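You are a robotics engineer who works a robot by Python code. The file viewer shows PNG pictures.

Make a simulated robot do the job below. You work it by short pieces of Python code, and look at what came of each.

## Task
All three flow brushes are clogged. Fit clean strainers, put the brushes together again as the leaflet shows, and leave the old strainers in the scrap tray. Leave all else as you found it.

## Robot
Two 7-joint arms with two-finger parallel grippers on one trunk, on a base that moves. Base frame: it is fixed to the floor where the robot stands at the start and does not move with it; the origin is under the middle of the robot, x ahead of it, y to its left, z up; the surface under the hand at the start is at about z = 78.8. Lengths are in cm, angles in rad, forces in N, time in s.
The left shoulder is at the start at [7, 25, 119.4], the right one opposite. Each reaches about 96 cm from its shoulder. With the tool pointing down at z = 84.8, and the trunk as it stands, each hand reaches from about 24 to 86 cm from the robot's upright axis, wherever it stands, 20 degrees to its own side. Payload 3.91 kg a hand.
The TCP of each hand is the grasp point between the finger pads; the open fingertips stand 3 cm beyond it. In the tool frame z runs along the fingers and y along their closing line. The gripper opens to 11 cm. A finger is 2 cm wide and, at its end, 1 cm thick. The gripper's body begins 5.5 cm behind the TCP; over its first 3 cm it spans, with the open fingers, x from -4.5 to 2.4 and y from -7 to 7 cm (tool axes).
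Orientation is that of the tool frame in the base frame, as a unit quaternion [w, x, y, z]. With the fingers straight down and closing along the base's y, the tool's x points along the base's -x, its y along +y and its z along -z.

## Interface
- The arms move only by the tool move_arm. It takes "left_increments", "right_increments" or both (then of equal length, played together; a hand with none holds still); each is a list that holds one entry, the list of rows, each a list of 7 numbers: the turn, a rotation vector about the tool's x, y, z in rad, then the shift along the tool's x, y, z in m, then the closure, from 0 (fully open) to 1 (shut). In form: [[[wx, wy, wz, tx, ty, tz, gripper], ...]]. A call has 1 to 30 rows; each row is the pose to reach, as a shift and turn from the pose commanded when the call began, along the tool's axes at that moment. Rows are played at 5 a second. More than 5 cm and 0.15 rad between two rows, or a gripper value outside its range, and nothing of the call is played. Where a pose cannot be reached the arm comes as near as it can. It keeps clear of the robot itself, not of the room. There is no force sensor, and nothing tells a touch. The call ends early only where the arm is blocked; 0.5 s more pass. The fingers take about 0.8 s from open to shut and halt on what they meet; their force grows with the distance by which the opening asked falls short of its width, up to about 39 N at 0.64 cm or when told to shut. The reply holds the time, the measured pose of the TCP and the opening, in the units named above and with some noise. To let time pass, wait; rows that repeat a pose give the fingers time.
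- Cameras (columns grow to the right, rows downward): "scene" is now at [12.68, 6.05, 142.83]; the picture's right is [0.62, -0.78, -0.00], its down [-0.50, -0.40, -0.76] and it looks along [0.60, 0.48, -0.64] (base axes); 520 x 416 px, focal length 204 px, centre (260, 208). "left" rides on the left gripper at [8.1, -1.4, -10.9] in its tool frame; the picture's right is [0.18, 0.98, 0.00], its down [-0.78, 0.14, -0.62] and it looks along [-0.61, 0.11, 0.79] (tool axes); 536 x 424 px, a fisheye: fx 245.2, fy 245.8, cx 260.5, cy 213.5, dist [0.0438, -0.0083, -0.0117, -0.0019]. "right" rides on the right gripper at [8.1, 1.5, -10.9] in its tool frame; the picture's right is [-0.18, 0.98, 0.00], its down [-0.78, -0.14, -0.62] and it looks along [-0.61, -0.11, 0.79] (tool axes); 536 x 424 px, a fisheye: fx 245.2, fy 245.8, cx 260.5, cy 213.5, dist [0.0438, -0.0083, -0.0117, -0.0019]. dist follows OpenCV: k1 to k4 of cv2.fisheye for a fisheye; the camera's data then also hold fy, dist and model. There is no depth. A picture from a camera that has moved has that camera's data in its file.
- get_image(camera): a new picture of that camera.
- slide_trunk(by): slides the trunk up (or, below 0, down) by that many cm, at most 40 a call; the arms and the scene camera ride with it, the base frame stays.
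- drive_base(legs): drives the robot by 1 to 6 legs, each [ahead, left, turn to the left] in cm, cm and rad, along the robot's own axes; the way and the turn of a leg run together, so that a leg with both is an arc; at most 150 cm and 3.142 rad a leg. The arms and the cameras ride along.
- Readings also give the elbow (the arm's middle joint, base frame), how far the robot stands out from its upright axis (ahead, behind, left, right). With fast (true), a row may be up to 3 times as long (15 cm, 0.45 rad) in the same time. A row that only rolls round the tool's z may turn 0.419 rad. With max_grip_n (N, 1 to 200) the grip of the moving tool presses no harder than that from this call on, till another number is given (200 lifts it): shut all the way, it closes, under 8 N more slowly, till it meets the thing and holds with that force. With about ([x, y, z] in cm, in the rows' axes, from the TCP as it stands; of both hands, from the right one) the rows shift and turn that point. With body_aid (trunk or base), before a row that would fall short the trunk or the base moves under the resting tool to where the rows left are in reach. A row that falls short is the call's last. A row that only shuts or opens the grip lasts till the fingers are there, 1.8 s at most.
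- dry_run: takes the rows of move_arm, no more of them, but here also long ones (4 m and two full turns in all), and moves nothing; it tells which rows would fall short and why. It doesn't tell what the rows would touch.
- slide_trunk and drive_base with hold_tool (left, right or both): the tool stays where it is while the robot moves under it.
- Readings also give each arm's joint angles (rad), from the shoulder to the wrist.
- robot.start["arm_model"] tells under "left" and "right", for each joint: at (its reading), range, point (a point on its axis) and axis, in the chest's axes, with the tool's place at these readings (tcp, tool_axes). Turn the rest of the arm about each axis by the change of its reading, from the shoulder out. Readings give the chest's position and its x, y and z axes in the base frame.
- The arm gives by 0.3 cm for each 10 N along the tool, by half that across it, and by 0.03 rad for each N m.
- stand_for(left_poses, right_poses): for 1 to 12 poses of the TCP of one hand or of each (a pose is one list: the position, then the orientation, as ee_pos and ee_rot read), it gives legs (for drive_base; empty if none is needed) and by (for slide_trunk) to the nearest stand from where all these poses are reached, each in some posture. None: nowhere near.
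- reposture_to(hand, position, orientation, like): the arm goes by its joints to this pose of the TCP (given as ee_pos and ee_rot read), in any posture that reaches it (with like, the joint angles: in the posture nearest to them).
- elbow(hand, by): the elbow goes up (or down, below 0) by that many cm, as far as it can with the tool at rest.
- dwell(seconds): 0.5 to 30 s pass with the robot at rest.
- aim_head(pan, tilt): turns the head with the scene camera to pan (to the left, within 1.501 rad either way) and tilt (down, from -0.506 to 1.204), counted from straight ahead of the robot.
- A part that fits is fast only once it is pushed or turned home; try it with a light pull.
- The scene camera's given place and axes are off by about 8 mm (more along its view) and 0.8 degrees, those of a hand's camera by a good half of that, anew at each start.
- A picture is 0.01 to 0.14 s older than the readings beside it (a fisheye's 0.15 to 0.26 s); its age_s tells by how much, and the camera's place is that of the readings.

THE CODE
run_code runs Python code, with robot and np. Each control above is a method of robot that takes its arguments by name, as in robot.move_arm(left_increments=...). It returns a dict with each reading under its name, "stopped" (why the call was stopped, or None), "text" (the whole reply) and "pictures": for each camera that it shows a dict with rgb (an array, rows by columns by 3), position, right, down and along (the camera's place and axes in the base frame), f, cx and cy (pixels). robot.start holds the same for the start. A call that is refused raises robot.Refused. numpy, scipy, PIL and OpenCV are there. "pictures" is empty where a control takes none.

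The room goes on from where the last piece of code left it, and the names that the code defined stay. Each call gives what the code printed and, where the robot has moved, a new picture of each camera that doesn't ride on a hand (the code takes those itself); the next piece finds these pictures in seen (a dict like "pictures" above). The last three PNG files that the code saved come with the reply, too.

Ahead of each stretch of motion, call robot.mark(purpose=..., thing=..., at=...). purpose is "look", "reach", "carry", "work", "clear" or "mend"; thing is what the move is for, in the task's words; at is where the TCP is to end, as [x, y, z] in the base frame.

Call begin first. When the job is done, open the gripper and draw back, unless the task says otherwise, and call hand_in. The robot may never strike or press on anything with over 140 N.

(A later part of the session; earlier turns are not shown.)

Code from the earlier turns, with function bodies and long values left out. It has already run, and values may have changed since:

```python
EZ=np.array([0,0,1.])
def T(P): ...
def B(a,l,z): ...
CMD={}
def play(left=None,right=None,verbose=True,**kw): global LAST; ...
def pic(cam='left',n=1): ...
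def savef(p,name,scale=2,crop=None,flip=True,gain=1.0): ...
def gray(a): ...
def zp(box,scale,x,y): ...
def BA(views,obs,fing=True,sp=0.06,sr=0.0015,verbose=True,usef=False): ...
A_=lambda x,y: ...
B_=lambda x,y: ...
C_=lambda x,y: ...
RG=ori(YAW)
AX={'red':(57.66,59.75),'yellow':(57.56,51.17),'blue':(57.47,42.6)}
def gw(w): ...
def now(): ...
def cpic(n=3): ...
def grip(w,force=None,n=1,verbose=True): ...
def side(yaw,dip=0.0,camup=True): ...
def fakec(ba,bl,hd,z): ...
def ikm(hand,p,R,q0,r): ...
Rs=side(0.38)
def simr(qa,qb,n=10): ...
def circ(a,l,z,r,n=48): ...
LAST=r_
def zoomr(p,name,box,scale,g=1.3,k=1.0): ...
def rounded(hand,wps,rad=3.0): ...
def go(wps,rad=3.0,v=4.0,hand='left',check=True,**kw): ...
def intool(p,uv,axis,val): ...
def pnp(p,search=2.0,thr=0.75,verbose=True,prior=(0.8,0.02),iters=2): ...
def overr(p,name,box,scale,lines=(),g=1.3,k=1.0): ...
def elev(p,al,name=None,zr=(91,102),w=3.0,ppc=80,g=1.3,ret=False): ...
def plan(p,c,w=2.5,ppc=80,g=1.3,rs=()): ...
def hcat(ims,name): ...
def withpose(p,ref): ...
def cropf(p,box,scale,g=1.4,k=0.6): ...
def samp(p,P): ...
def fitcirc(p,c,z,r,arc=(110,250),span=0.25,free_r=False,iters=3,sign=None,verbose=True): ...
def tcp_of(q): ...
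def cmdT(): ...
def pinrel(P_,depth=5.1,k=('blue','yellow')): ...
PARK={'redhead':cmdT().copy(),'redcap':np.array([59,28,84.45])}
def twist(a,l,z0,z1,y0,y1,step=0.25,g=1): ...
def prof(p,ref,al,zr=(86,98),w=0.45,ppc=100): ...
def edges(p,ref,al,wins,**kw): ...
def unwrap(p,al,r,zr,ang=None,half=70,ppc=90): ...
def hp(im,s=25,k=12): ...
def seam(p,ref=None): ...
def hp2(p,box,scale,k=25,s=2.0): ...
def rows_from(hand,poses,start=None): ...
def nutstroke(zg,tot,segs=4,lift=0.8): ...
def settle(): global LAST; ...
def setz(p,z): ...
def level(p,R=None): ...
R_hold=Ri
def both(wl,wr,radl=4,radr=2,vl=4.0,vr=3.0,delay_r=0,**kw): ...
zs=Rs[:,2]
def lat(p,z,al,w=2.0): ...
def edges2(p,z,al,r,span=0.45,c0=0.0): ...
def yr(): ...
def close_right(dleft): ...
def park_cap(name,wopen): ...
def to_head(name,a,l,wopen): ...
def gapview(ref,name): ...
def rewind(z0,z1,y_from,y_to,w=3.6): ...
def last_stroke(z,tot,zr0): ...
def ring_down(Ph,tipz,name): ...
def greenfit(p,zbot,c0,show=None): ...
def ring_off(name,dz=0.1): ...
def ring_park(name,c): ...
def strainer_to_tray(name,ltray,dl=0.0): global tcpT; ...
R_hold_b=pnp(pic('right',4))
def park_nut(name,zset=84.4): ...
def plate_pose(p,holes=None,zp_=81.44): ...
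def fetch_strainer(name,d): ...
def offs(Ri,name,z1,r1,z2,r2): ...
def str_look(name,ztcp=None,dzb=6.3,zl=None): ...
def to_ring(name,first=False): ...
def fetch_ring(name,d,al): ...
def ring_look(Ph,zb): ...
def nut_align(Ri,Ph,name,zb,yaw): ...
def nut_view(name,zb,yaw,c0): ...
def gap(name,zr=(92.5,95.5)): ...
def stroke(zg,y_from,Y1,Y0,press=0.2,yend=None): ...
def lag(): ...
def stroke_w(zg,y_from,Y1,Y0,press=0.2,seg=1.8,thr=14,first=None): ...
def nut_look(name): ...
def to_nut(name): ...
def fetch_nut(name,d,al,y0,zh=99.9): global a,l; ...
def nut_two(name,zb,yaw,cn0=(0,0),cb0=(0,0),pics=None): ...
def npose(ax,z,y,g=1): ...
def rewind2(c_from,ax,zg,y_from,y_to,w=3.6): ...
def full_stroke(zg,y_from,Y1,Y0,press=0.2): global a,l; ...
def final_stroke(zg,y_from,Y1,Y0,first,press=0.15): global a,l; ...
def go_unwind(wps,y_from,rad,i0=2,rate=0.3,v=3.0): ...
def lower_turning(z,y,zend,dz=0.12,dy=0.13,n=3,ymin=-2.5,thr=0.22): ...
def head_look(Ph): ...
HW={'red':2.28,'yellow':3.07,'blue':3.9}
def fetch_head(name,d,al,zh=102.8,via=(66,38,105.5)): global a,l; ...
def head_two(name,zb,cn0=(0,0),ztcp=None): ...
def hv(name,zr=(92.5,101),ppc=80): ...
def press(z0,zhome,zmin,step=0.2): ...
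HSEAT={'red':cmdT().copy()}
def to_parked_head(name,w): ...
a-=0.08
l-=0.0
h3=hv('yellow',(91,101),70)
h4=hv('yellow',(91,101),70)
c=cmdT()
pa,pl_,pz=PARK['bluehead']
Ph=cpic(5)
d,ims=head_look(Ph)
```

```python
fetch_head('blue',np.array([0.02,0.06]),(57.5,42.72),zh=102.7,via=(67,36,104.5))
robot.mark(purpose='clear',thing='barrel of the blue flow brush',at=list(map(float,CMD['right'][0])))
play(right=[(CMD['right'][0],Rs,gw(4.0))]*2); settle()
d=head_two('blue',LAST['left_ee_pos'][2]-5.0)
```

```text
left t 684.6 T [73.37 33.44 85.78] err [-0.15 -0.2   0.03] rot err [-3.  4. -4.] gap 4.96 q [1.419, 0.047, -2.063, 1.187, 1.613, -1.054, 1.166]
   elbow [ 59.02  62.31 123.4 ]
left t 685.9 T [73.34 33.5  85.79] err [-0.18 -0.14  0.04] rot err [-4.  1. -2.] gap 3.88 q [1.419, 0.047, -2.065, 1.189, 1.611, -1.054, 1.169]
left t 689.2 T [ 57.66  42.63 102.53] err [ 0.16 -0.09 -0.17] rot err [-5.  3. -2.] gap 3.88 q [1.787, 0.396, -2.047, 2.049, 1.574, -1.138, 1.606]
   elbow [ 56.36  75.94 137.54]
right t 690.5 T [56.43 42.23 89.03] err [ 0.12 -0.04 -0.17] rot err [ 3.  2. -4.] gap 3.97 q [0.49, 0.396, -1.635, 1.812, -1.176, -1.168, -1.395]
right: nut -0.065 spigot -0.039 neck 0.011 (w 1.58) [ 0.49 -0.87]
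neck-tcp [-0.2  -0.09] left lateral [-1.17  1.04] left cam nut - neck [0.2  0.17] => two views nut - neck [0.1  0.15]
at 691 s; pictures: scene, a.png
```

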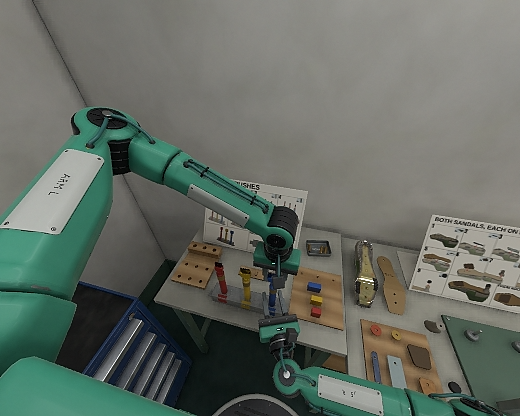

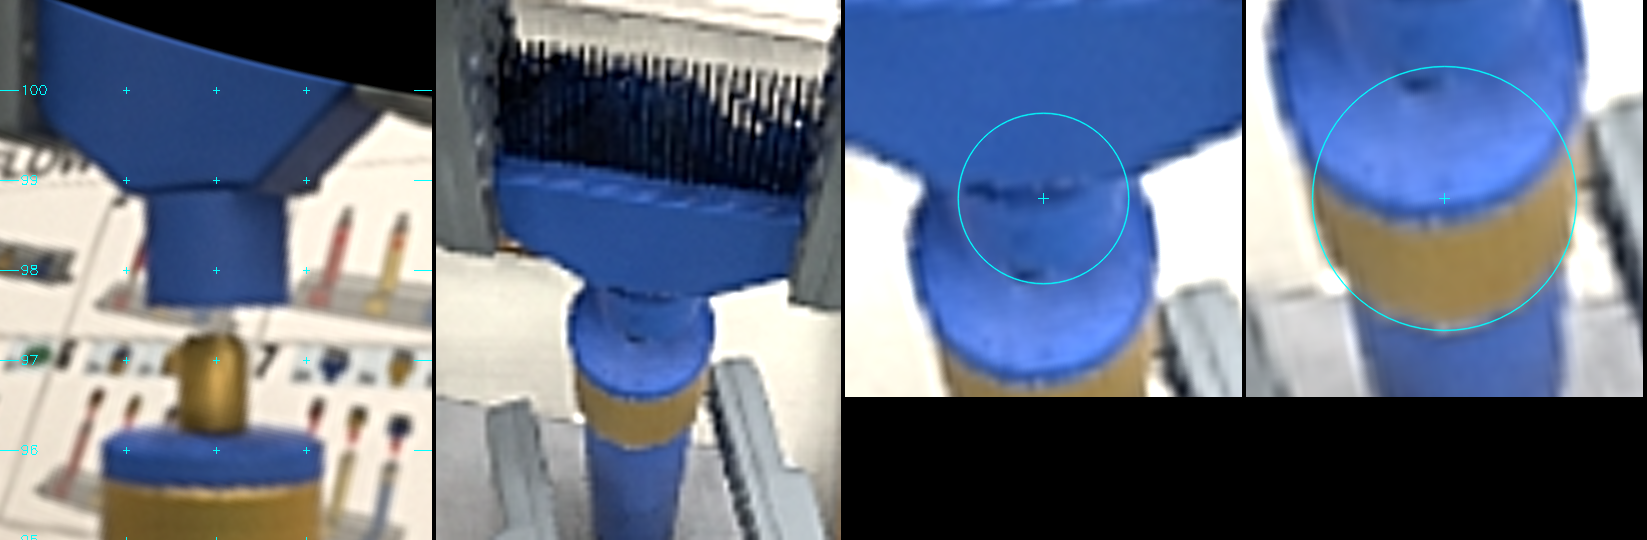

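```python
a+=0.06; l+=0.08
robot.mark(purpose='carry',thing='head of the blue flow brush',at=list(map(float,B(a,l,101.15))))
go([(B(a,l,102.65),RG,None,0.15),(B(a,l,101.7),RG,None,0.35)],rad=0); settle()
h0=hv('blue',(92.5,100)); hcat([h0,cropf(cpic(4),(235,190,325,310),5,g=1.7)],'a.png')
```

```text
left t 692.2 T [ 57.55  42.49 102.29] err [-0.01 -0.31  0.59] rot err [-4. -1. -2.] gap 3.88 q [1.78, 0.394, -2.051, 2.046, 1.564, -1.134, 1.607]
   elbow [ 56.57  75.77 137.14]
at 693 s; pictures: scene, a.png
```

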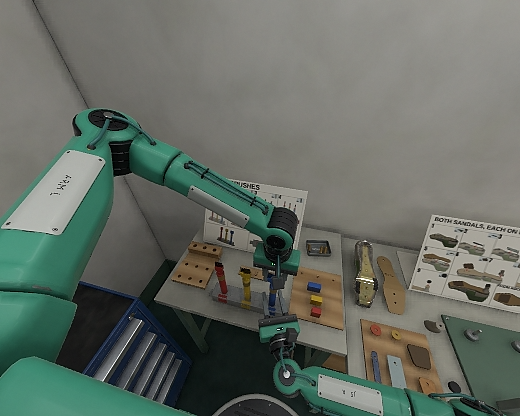

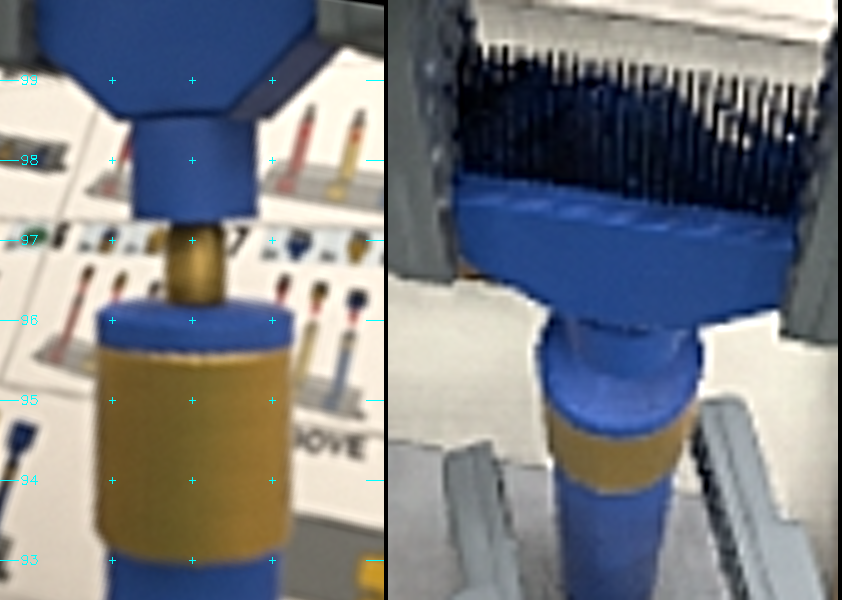

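```python
Ph=cpic(12); q=setz(level(Ph),102.25); t5=tcp_of(q)[:2]
def stretch(im):
    f=im.astype(np.float32); g=f.mean(2); lo,hi=np.percentile(g,2),np.percentile(g,70); return np.clip((f-lo)/(hi-lo)*230,0,255).astype(np.uint8)
ctop,_=fitcirc(q,t5,96.0,1.22,arc=[(75,115),(245,285)],span=0.3)
cfr,_=fitcirc(q,t5,95.72,1.21,arc=[(120,240)],span=0.25,sign=(1,0,-1))
cbt,_=fitcirc(q,t5,93.35,1.2,arc=[(130,230)],span=0.3,sign=(-1,0,1))
print(t5)
hcat([stretch(plan(q,(*t5,97.25),1.6,200,1.5,(0.775,))),plan(q,(*cfr,95.72),1.6,200,1.5,(1.21,))],'a.png')
```

```text
circle [57.51 42.81] z 96.00 r 1.220 rms 0.023
circle [57.55 42.81] z 95.72 r 1.210 rms 0.002
circle [57.55 42.81] z 93.35 r 1.200 rms 0.008
[57.56 42.8 ]
at 693 s; pictures: a.png
```

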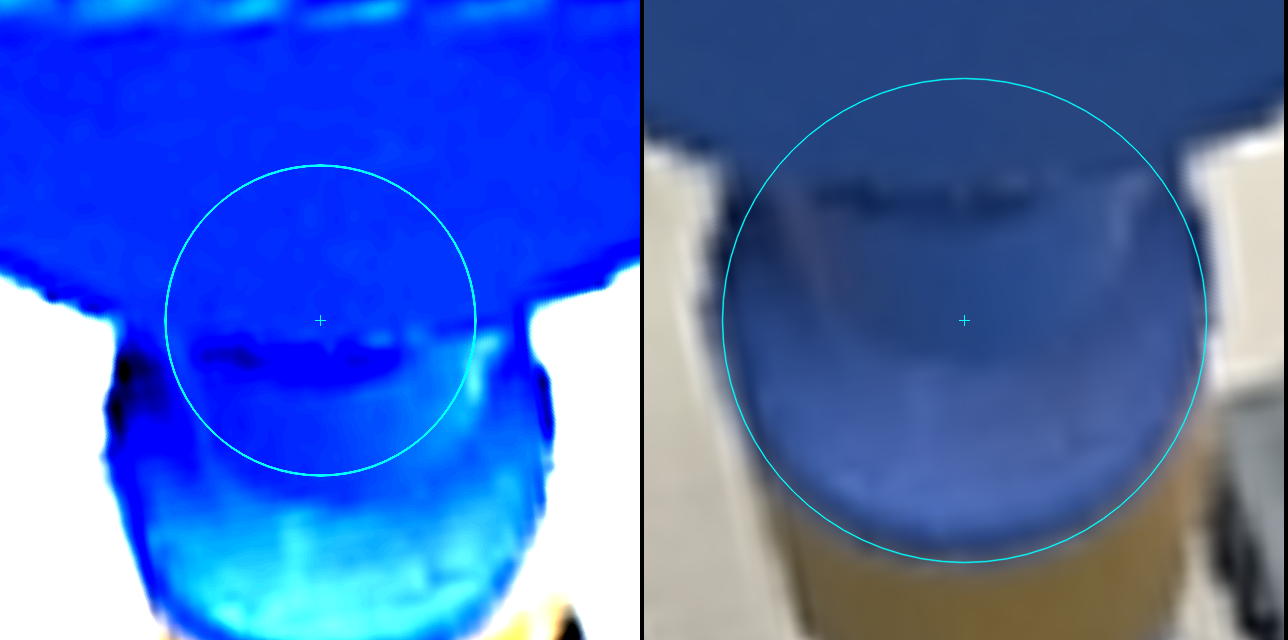

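```python
a0,l0=a,l; a+=0.14; l+=0.06
play(left=[(B(a0,l0,102.2),RG,1),(B(a0+0.05,l0+0.02,102.5),RG,1),(B(a,l,102.5),RG,1)]+[(B(a,l,z),RG,1) for z in (102.35,102.15,101.95,101.8)]); settle()
h0=hv('blue',(92.5,100)); hcat([h0,cropf(cpic(4),(235,190,325,310),5,g=1.7)],'a.png')
```

```text
left t 694.5 T [ 57.84  42.78 102.03] err [ 0.14 -0.08  0.23] rot err [-3.  4. -2.] gap 3.88 q [1.773, 0.4, -2.051, 2.044, 1.559, -1.134, 1.6]
at 695 s; pictures: scene, a.png
```

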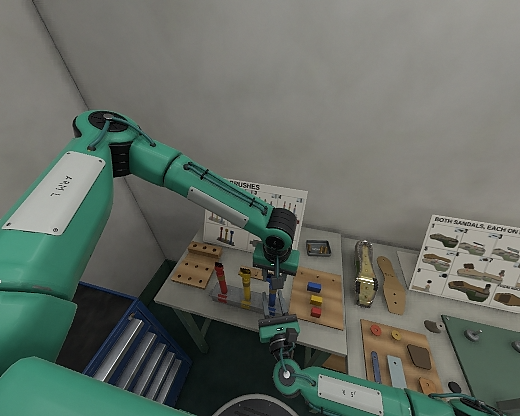

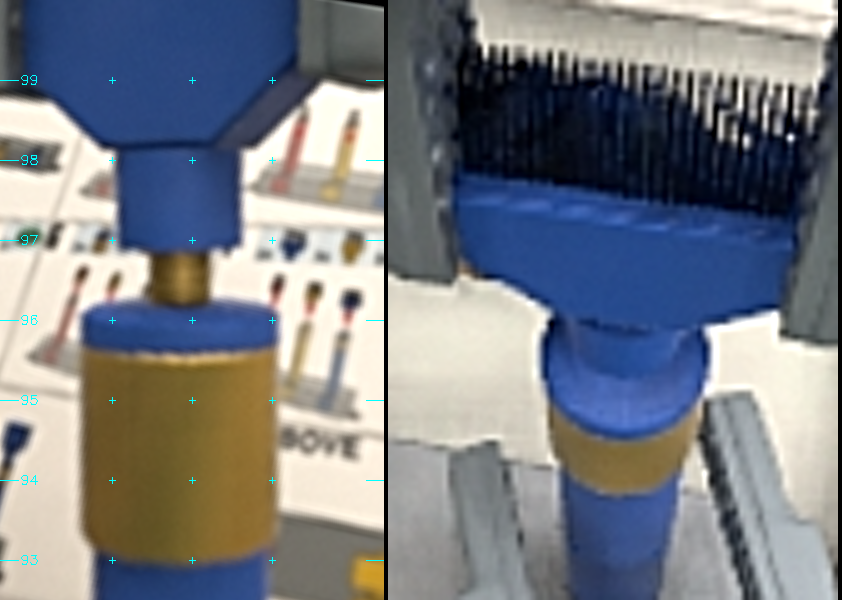

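```python
a+=0.02; l-=0.06
robot.mark(purpose='work',thing='head of the blue flow brush',at=list(map(float,B(a,l,101.25))))
go([(B(a,l,100.3),RG,None,0.3)],rad=0,max_grip_n=200); settle(); print('pressed',LAST['left_ee_pos'][2]); h3=hv('blue',(91,100),70)
if LAST['left_ee_pos'][2]<101.45:
    go([(B(a,l,101.75),RG,None,0.5)],rad=0); settle()
h4=hv('blue',(91,100),70); hcat([h3,h4],'a.png')
```

```text
left t 696.7 T [ 57.61  42.67 101.32] err [-0.11 -0.13  1.02] rot err [-6. -1. -4.] gap 3.84 q [1.756, 0.393, -2.056, 2.035, 1.539, -1.131, 1.607]
   elbow [ 56.94  76.02 136.15]
pressed 101.32
left t 698.6 T [ 57.73  42.75 101.74] err [ 0.01 -0.05 -0.01] rot err [-5.  3. -4.] gap 3.84 q [1.77, 0.394, -2.058, 2.039, 1.557, -1.129, 1.602]
   elbow [ 56.61  76.16 136.92]
at 699 s; pictures: scene, a.png
```

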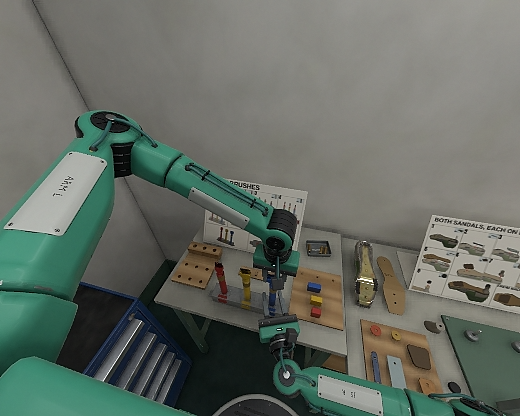

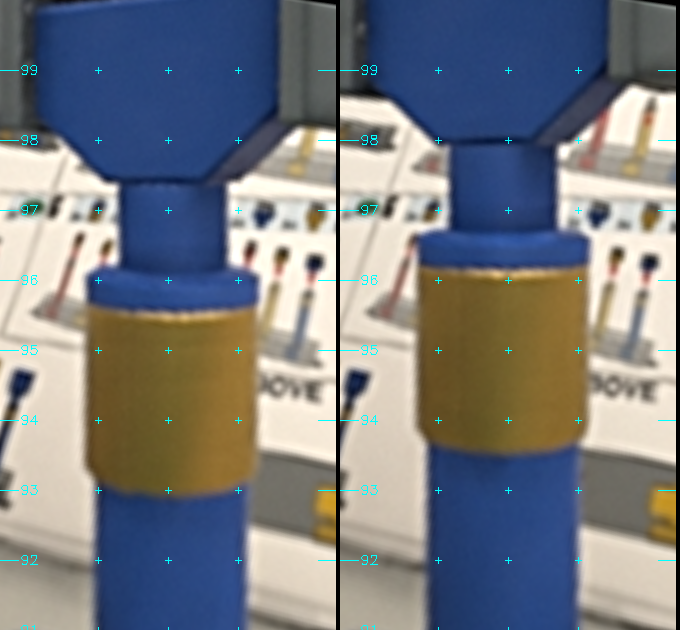

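```python
go([(B(a,l,101.05),RG,None,0.4)],rad=0)
robot.mark(purpose='clear',thing='head on the blue flow brush',at=list(map(float,B(a,l,105.5))))
grip(5.2); HSEAT['blue']=cmdT().copy()
c=cmdT(); pa,pl_,pz=PARK['redcap']
robot.mark(purpose='reach',thing='cap of the red flow brush',at=list(map(float,B(pa,pl_,84.4))))
pr=CMD['right'][0]
both([(B(c[0],c[1],105.3),RG,None,1.8),(B(c[0]+0.5,c[1]-2.5,106.3),RG),(B(pa+0.3,31.5,104),RG),(B(pa,pl_,96),RG,gw(4.4)),(B(pa,pl_,90),RG,None,3.0),(B(pa,pl_,87.8),RG,None,1.2)],
     [(pr-5*zs,Rs,gw(4.0),1.5),(pr-9*zs+EZ*2.5,Rs,gw(4.0),1.5)],radl=[1,2,4,3,0],radr=2); settle()
Ph=cpic(5); q=setz(level(Ph),0.5*(LAST['left_ee_pos'][2]+cmdT()[2])); t5=tcp_of(q)
Ri=pnp(pic('right',5)); savef(Ri,'b.png',2,flip=False)
hcat([cropf(Ph,(200,180,360,320),4),plan(q,(t5[0],t5[1],83.8),2.8,100,1.6)],'a.png')
```

```text
left t 700.2 T [ 57.7   42.75 101.32] err [-0.02 -0.05  0.27] rot err [-2.  2.  0.] gap 3.84 q [1.759, 0.394, -2.063, 2.037, 1.543, -1.122, 1.604]
   elbow [ 57.1   75.87 136.47]
left t 700.8 T [ 57.66  42.66 101.01] err [-0.06 -0.14 -0.04] rot err [-3.  4.  0.] gap 5.21 q [1.758, 0.394, -2.065, 2.035, 1.541, -1.121, 1.604]
left t 704.5 T [59.09 27.78 87.92] err [ 0.09 -0.22  0.12] rot err [-4.  1.  0.] gap 4.37 q [1.494, -0.031, -2.126, 1.567, 1.48, -1.023, 1.646]
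right t 704.5 T [47.9  38.65 91.72] err [-0.05 -0.28  0.02] rot err [ 4.  3. -3.] gap 3.97 q [0.387, 0.501, -1.703, 2.014, -1.283, -1.271, -1.477]
   elbows [ 59.08  59.1  126.34] [32.16 -4.87 97.33]
pnp 16 rms 0.50 [-0.46 -0.3   0.62] [  6.41  12.52 -10.72]
at 705 s; pictures: scene, b.png, a.png
```

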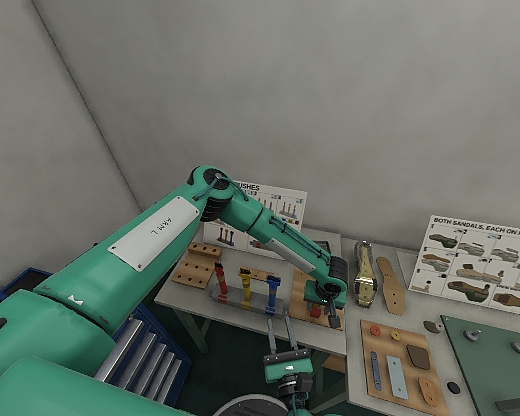

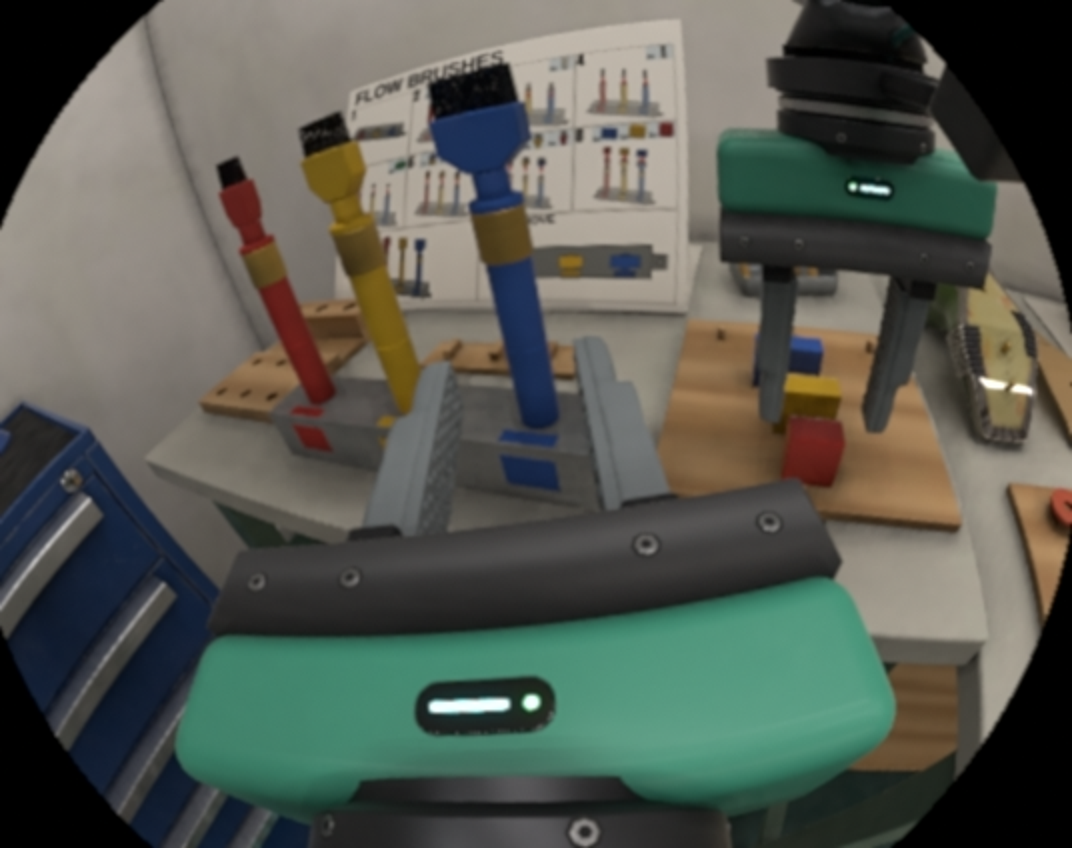

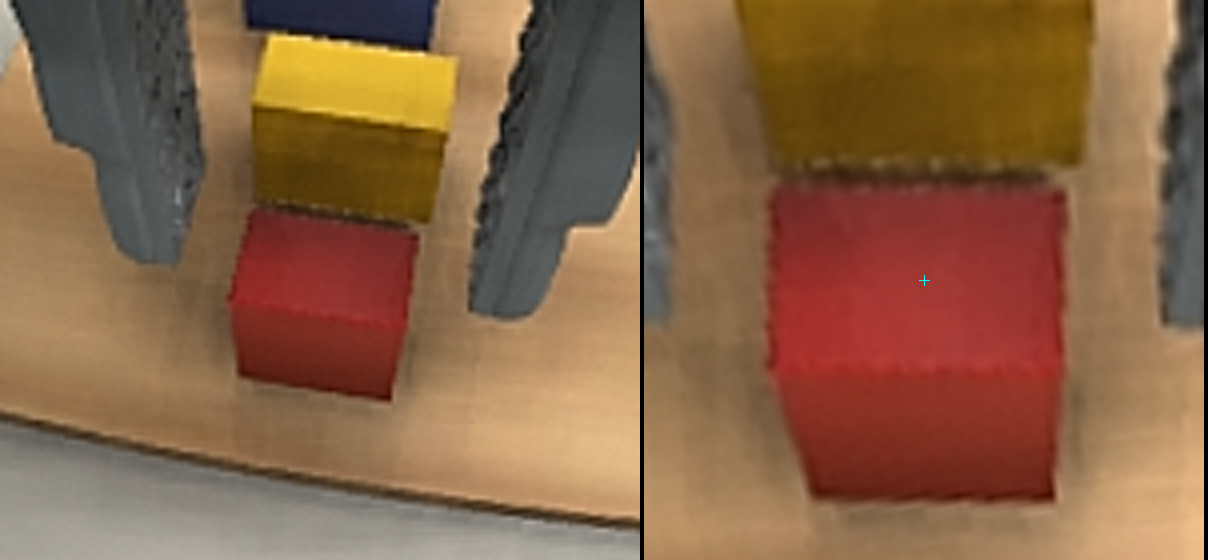

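```python
CW={'red':2.9,'yellow':3.7,'blue':4.5}
def fetch_cap(name,d,al,zh=105.8,via=(60.5,35,108)):
    global a,l
    c=cmdT(); c[:2]+=d; c[2]=84.35
    go([(B(c[0],c[1],86.3),RG),(B(*c),RG,gw(CW[name]+1.0))],v=1.3,rad=0.5); play(left=[(B(*c),RG,1)]*4,max_grip_n=25); assert abs(LAST['left_finger_gap']-CW[name])<0.2
    a,l=al
    robot.mark(purpose='carry',thing='cap of the %s flow brush'%name,at=list(map(float,B(a,l,102.8))))
    go([(B(c[0],c[1],87),RG,None,1.5),(B(c[0],c[1],98),RG),(B(*via),RG),(B(a+0.7,l-2.5,108.7),RG),(B(a,l,107.8),RG,None,2.0),(B(a,l,zh),RG,None,0.8)],rad=[0,3,4,1.5,0.3]); settle()
    assert abs(LAST['left_finger_gap']-CW[name])<0.2
fetch_cap('red',np.array([0.02,0.05]),(57.72,59.85))
def cap_view(name,zb=None):
    Ri=pnp(pic('right',8),verbose=False); Ph=cpic(8); zt=0.5*(LAST['left_ee_pos'][2]+cmdT()[2])
    q=setz(level(Ph),zt); t5=tcp_of(q)[:2]; zb=zb or zt-3.7
    hcat([elev(Ri,AX[name],zr=(96,105),ppc=70,w=3.2,g=1.4),plan(q,(*t5,zb),2.9,100,1.7),plan(q,(*t5,95.72),2.0,100,1.7,(1.21,))],'a.png')
    cfr,_=fitcirc(q,t5,95.72,1.21,arc=[(120,240)],span=0.35); cbt,_=fitcirc(q,cfr,93.35,1.2,arc=[(130,230)],span=0.25); print('nut - tcp',cfr-t5,cbt-t5)
    return Ri,q
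Ri,q=cap_view('red')
```

```text
left t 706.4 T [58.93 27.9  84.16] err [-0.09 -0.15 -0.19] rot err [-5.  3. -2.] gap 3.96 q [1.426, -0.044, -2.152, 1.504, 1.44, -0.997, 1.63]
   elbow [ 58.61  59.08 123.86]
left t 708.0 T [58.92 27.88 84.2 ] err [-0.1  -0.17 -0.15] rot err [-3.  4. -2.] gap 2.88 q [1.426, -0.042, -2.15, 1.504, 1.44, -0.997, 1.628]
left t 712.8 T [ 57.72  59.68 105.79] err [-0.   -0.17 -0.01] rot err [-3.  4. -2.] gap 2.88 q [1.894, 0.883, -2.115, 2.206, 1.566, -1.22, 1.267]
   elbow [ 45.41  92.3  137.52]
circle [57.89 59.94] z 95.72 r 1.210 rms 0.020
circle [57.76 59.88] z 93.35 r 1.200 rms 0.017
nut - tcp [0.17 0.09] [0.04 0.03]
at 713 s; pictures: scene, a.png
```

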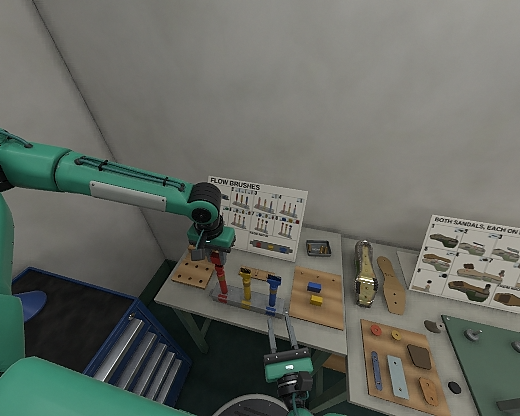

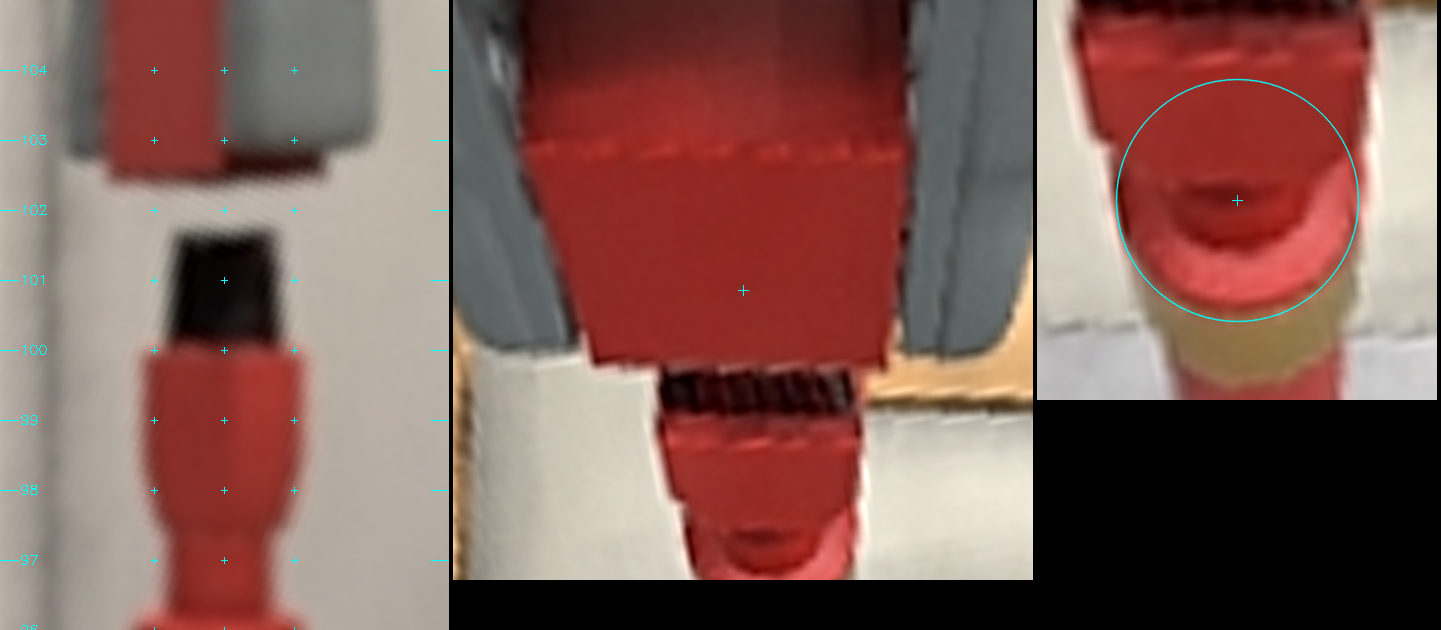

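```python
a+=0.11; l+=0.02
go([(B(a,l,105.4),RG,None,0.3),(B(a,l,103.65),RG,None,0.6)],rad=0); settle()
def cap_view(name,dzb=3.35):
    Ri=pnp(pic('right',8),verbose=False); Ph=cpic(8); zt=0.5*(LAST['left_ee_pos'][2]+cmdT()[2])+0.05
    q=setz(level(Ph),zt); t5=tcp_of(q)[:2]; zb=zt-dzb
    n_=B(*AX[name],0)-Ri['position']; n_[2]=0; n_/=np.linalg.norm(n_); nv=T(n_)[:2]; u=np.array([nv[1],-nv[0]])
    hw=0.6*abs(u[0])+HW[name]/2*abs(u[1]); cw=0.9*abs(u[0])+CW[name]/2*abs(u[1])
    eh=edges2(Ri,98.9,AX[name],hw,0.3) if hw<1.65 else None
    print('u',u,'head edges',eh)
    hcat([elev(Ri,AX[name],zr=(97,103),ppc=100,w=3.2,g=1.4),plan(q,(*t5,zb),2.9,90,1.7),plan(q,(*t5,95.72),2.0,100,1.7,(1.21,))],'a.png')
    cfr,_=fitcirc(q,t5,95.72,1.21,arc=[(120,240)],span=0.3,verbose=False); cbt,_=fitcirc(q,cfr,93.35,1.2,arc=[(130,230)],span=0.25,verbose=False); print('nut - tcp',cfr-t5,cbt-t5)
    return Ri,q
Ri,q=cap_view('red')
```

```text
left t 714.9 T [ 57.87  59.57 103.65] err [ 0.04 -0.3   0.  ] rot err [-1.  4. -2.] gap 2.88 q [1.864, 0.867, -2.147, 2.192, 1.524, -1.18, 1.279]
   elbow [ 46.11  91.84 136.72]
u [ 0.8 -0.6] head edges [-1.16  1.1 ]
nut - tcp [0.07 0.07] [-0.1   0.04]
at 715 s; pictures: scene, a.png
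```

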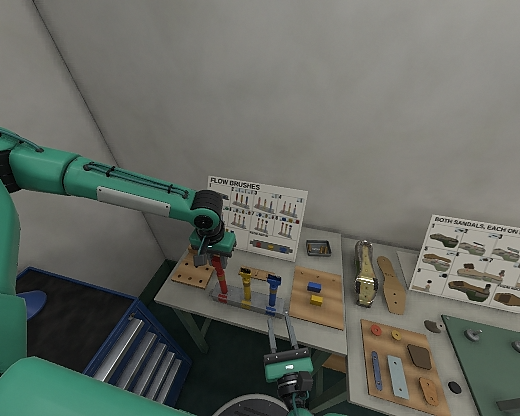

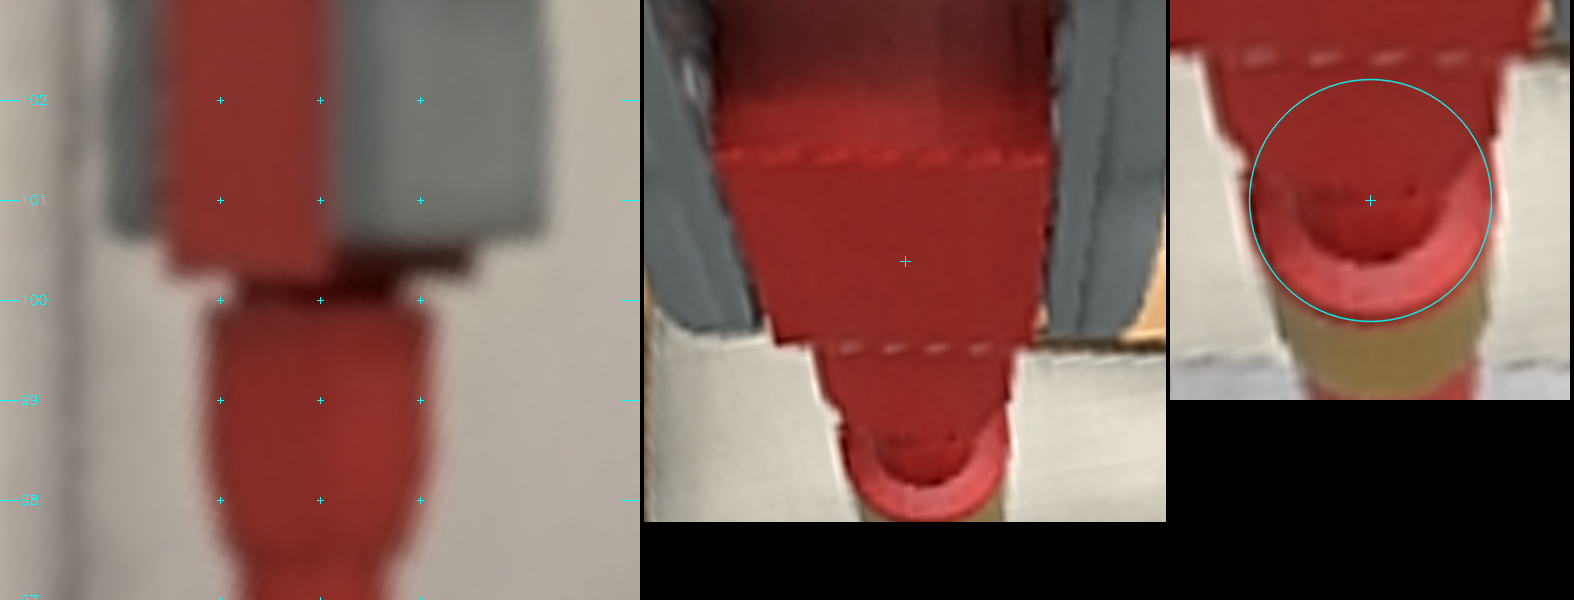

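```python
a-=0.02; l-=0.03
robot.mark(purpose='work',thing='cap of the red flow brush',at=list(map(float,B(a,l,102.45))))
go([(B(a,l,102.8),RG,None,0.3)],rad=0); settle()
h0=hv('red',(95,104),70); hcat([h0],'a.png')
```

```text
left t 716.8 T [ 57.78  59.75 102.84] err [-0.03 -0.09  0.04] rot err [-3.  4. -2.] gap 2.88 q [1.848, 0.864, -2.152, 2.189, 1.506, -1.171, 1.283]
   elbow [ 46.56  91.65 136.56]
at 717 s; pictures: scene, a.png
```

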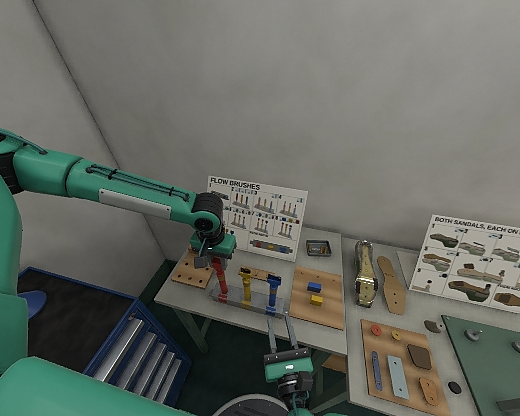

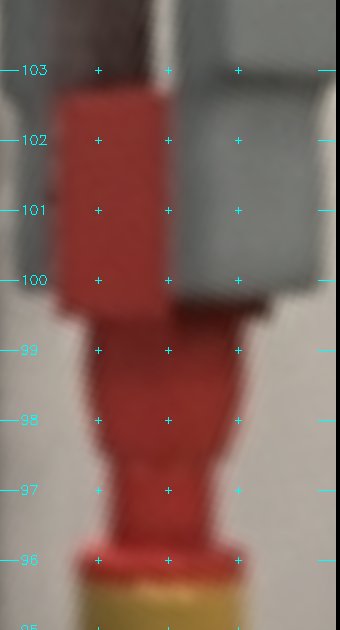

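```python
go([(B(a,l,101.6),RG,None,0.3)],rad=0,max_grip_n=200); settle(); print('pressed',LAST['left_ee_pos'][2])
h1=hv('red',(95,104),70)
Ro=pnp(R_hold_b,verbose=False) if False else R_hold_b
hcat([h0,h1,elev(R_hold,AX['yellow'],zr=(95,104),ppc=70,w=2.4,g=1.4)],'a.png')
```

```text
left t 718.7 T [ 57.79  59.53 102.38] err [-0.02 -0.31  0.78] rot err [-2. -0. -2.] gap 2.87 q [1.836, 0.859, -2.152, 2.183, 1.492, -1.164, 1.292]
   elbow [ 46.47  91.55 136.44]
pressed 102.38
at 719 s; pictures: scene, a.png
```

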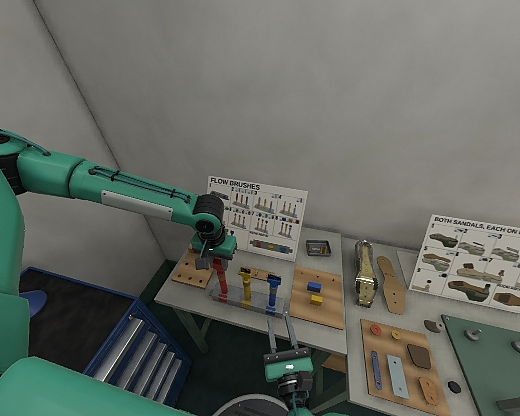

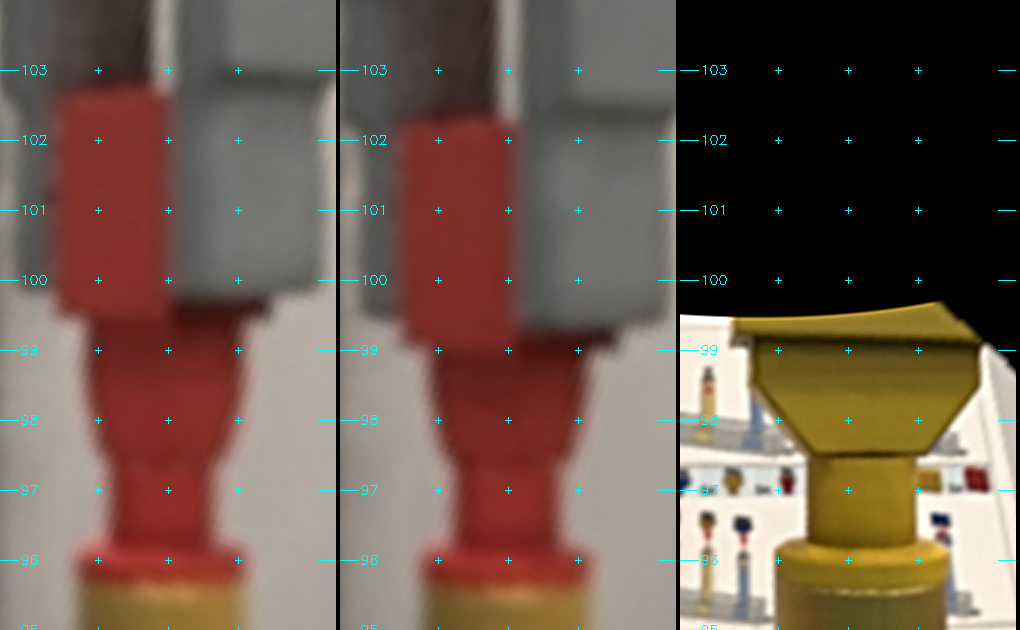

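```python
go([(B(a,l,102.9),RG,None,0.5)],rad=0); settle()
h2=hv('red',(95,104),70); hcat([h1,h2],'a.png')
```

```text
left t 720.3 T [ 57.77  59.66 103.02] err [-0.04 -0.18  0.12] rot err [-1.  6. -2.] gap 2.87 q [1.843, 0.866, -2.143, 2.187, 1.508, -1.176, 1.283]
   elbow [ 46.52  91.64 136.43]
at 721 s; pictures: scene, a.png
```

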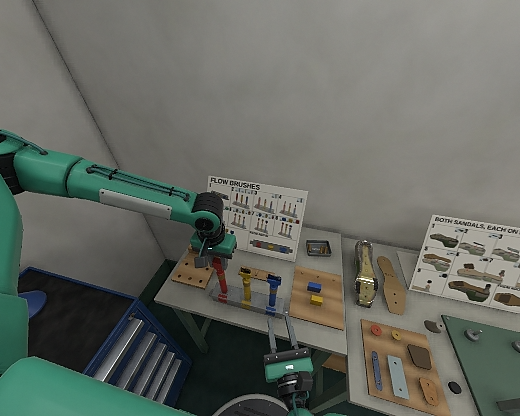

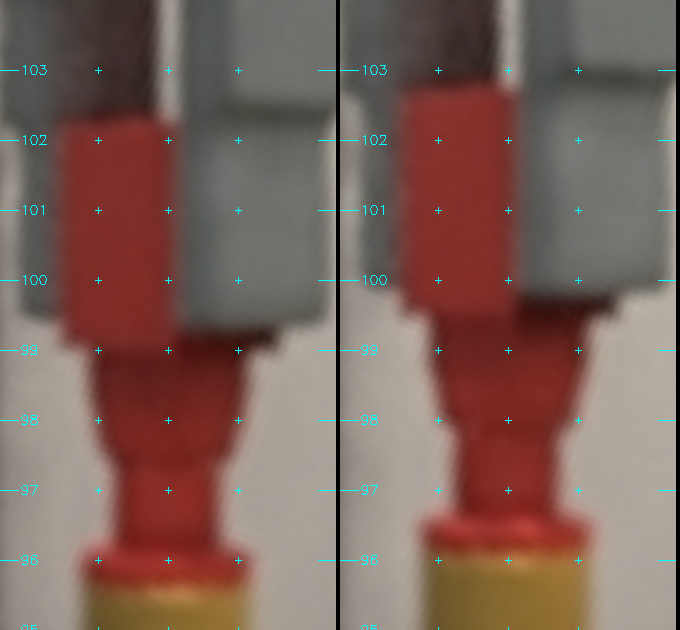

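```python
go([(B(a,l,102.2),RG,None,0.4)],rad=0)
robot.mark(purpose='clear',thing='cap on the red flow brush',at=list(map(float,B(a,l,106))))
grip(4.2); CSEAT={'red':cmdT().copy()}
def to_parked_cap(name):
    c=cmdT(); pa,pl_,pz=PARK[name+'cap']
    robot.mark(purpose='reach',thing='cap of the %s flow brush'%name,at=list(map(float,B(pa,pl_,84.4))))
    go([(B(c[0],c[1],106),RG,None,1.8),(B(c[0]+0.7,c[1]-2.5,107.3),RG),(B(pa-0.7,pl_+5,106),RG),(B(pa,pl_,96),RG,gw(CW[name]+1.5)),(B(pa,pl_,90),RG,None,3.0),(B(pa,pl_,87.8),RG,None,1.2)],rad=[1,2,4,3,0]); settle()
    Ph=cpic(5); q=setz(level(Ph),0.5*(LAST['left_ee_pos'][2]+cmdT()[2])); t5=tcp_of(q)
    return [cropf(Ph,(200,180,360,320),4),plan(q,(t5[0],t5[1],83.8),2.8,100,1.6)]
ims=to_parked_cap('yellow'); hcat([hv('red',(92,104),46)]+ims,'a.png')
```

```text
left t 721.9 T [ 57.9   59.71 102.44] err [ 0.09 -0.13  0.24] rot err [-1.  4. -2.] gap 2.87 q [1.833, 0.866, -2.147, 2.185, 1.494, -1.169, 1.285]
   elbow [ 46.33  91.72 136.44]
left t 722.5 T [ 57.9   59.76 102.17] err [ 0.09 -0.08 -0.03] rot err [-1.  6. -2.] gap 4.15 q [1.829, 0.866, -2.149, 2.183, 1.492, -1.168, 1.285]
left t 726.8 T [63.28 27.85 87.93] err [-0.02 -0.15  0.13] rot err [-1.  4. -2.] gap 5.24 q [1.466, -0.023, -2.087, 1.44, 1.525, -1.049, 1.503]
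   elbow [ 59.06  59.38 125.7 ]
at 727 s; pictures: scene, a.png
```

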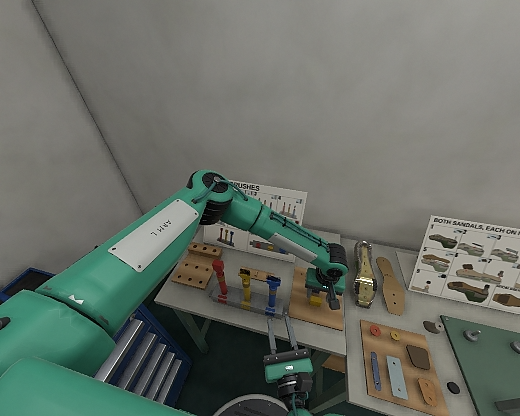

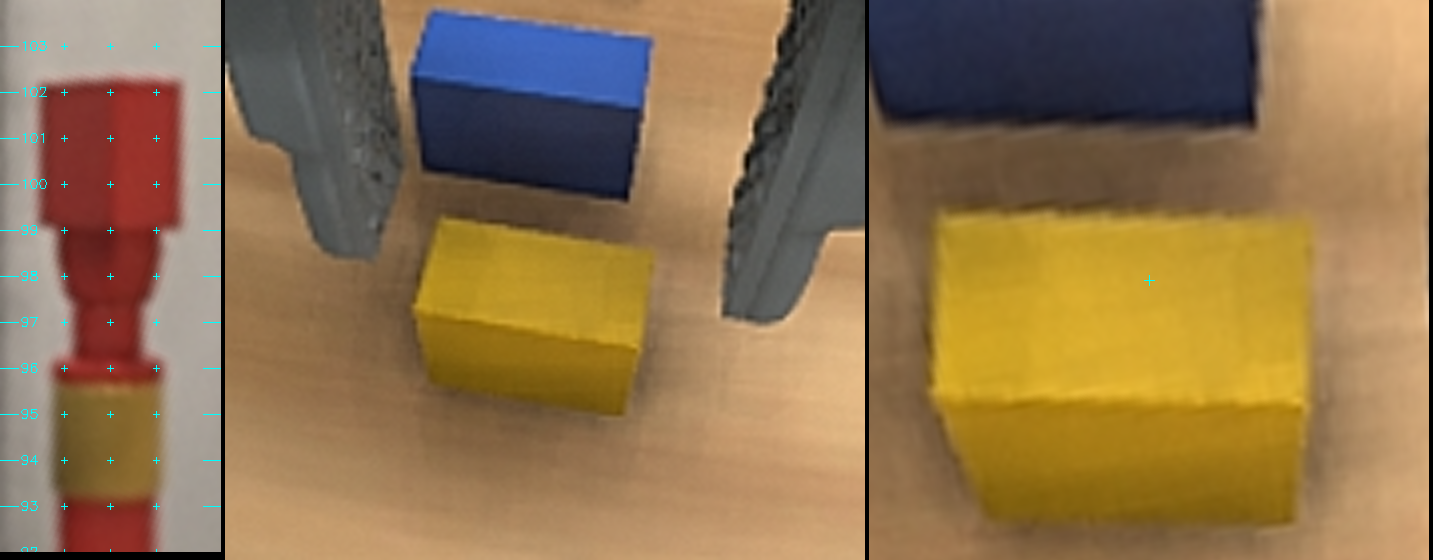

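```python
fetch_cap('yellow',np.array([-0.22,0.25]),(57.58,51.25),zh=105.5,via=(61.5,35,108))
Ri,q=cap_view('yellow',3.45)
```

```text
left t 728.8 T [62.95 28.22 84.51] err [-0.13 -0.03  0.16] rot err [-6. -3. -4.] gap 4.65 q [1.431, -0.037, -2.131, 1.41, 1.503, -1.007, 1.51]
   elbow [ 58.84  59.13 123.36]
left t 730.4 T [62.98 28.16 84.52] err [-0.1  -0.09  0.17] rot err [-8. -1. -2.] gap 3.66 q [1.429, -0.038, -2.129, 1.405, 1.506, -1.011, 1.504]
left t 734.6 T [ 57.65  51.18 105.4 ] err [ 0.07 -0.07 -0.1 ] rot err [-2.  2. -2.] gap 3.66 q [1.845, 0.646, -2.059, 2.159, 1.58, -1.189, 1.459]
   elbow [ 51.86  84.9  138.47]
u [ 0.68 -0.74] head edges [-1.64  1.44]
nut - tcp [ 0.08 -0.03] [-0.01  0.03]
at 735 s; pictures: scene, a.png
```

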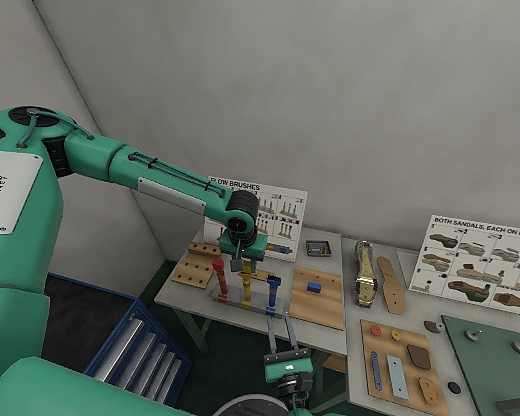

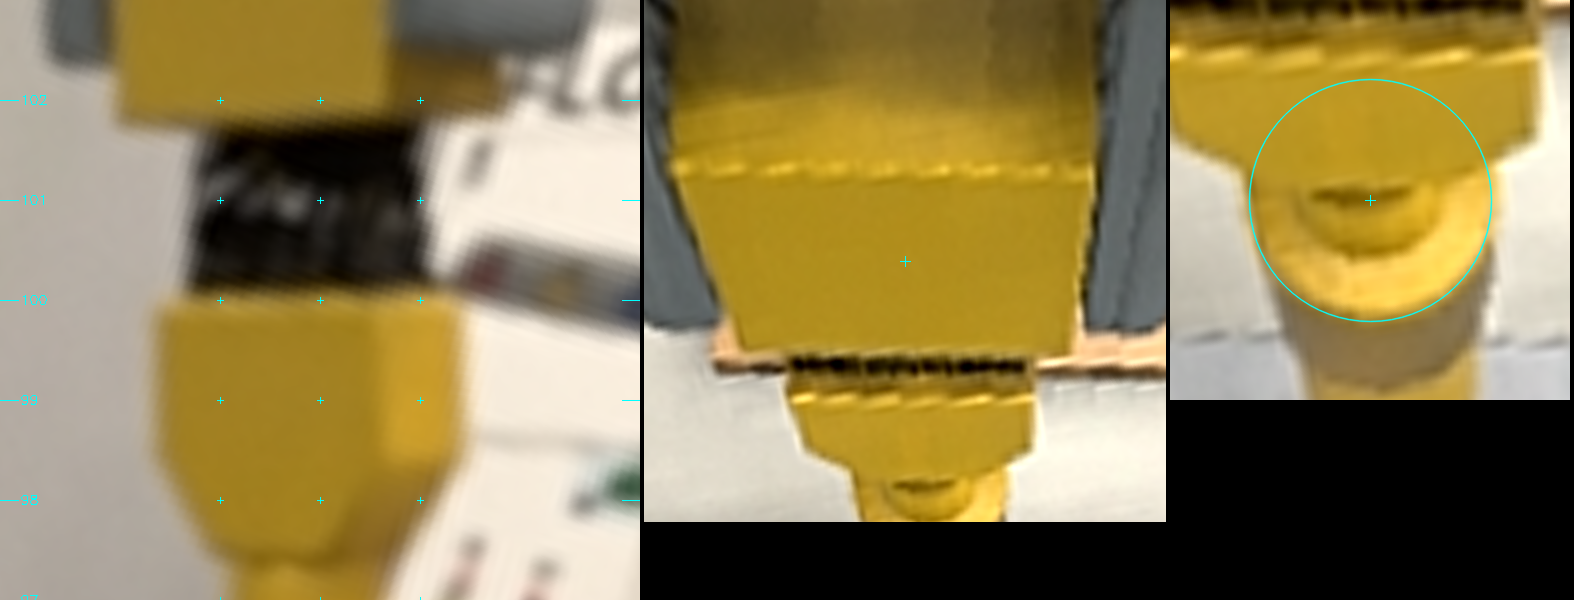

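```python
a+=0.01; l+=0.05
go([(B(a,l,104.2),RG,None,0.6),(B(a,l,103.25),RG,None,0.3)],rad=0); settle()
h0=hv('yellow',(95,104),70); hcat([h0],'a.png')
```

```text
left t 736.9 T [ 57.7   51.15 103.61] err [ 0.11 -0.15  0.36] rot err [-4. -3. -2.] gap 3.66 q [1.81, 0.639, -2.073, 2.15, 1.532, -1.168, 1.473]
   elbow [ 52.21  84.83 137.44]
at 737 s; pictures: scene, a.png
```

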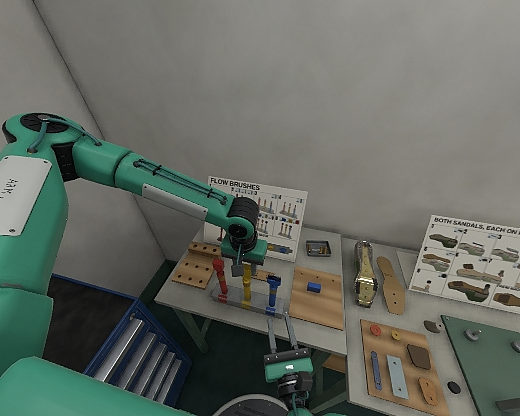

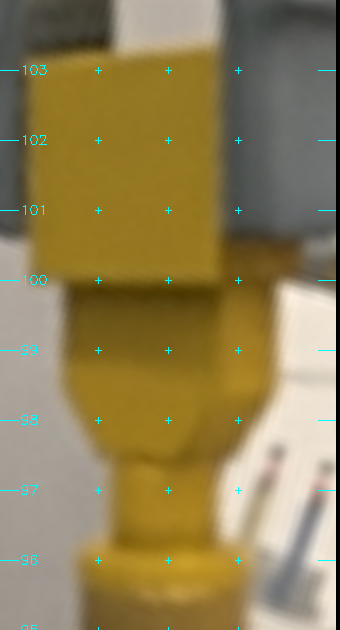

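```python
Ri=pnp(pic('right',10),verbose=False); Ph=cpic(10)
q=setz(level(Ph),103.62); t5=tcp_of(q)[:2]
hcat([elev(Ri,AX['yellow'],zr=(97.5,101.5),ppc=150,w=2.4,g=1.4),plan(q,(*t5,100.0),2.4,150,1.7)],'a.png')
cfr,_=fitcirc(q,t5,95.72,1.21,arc=[(120,240)],span=0.3,verbose=False); cbt,_=fitcirc(q,cfr,93.35,1.2,arc=[(130,230)],span=0.25,verbose=False); print('nut - tcp',cfr-t5,cbt-t5)
```

```text
nut - tcp [ 0.07 -0.  ] [-0.05  0.03]
at 737 s; pictures: a.png
```

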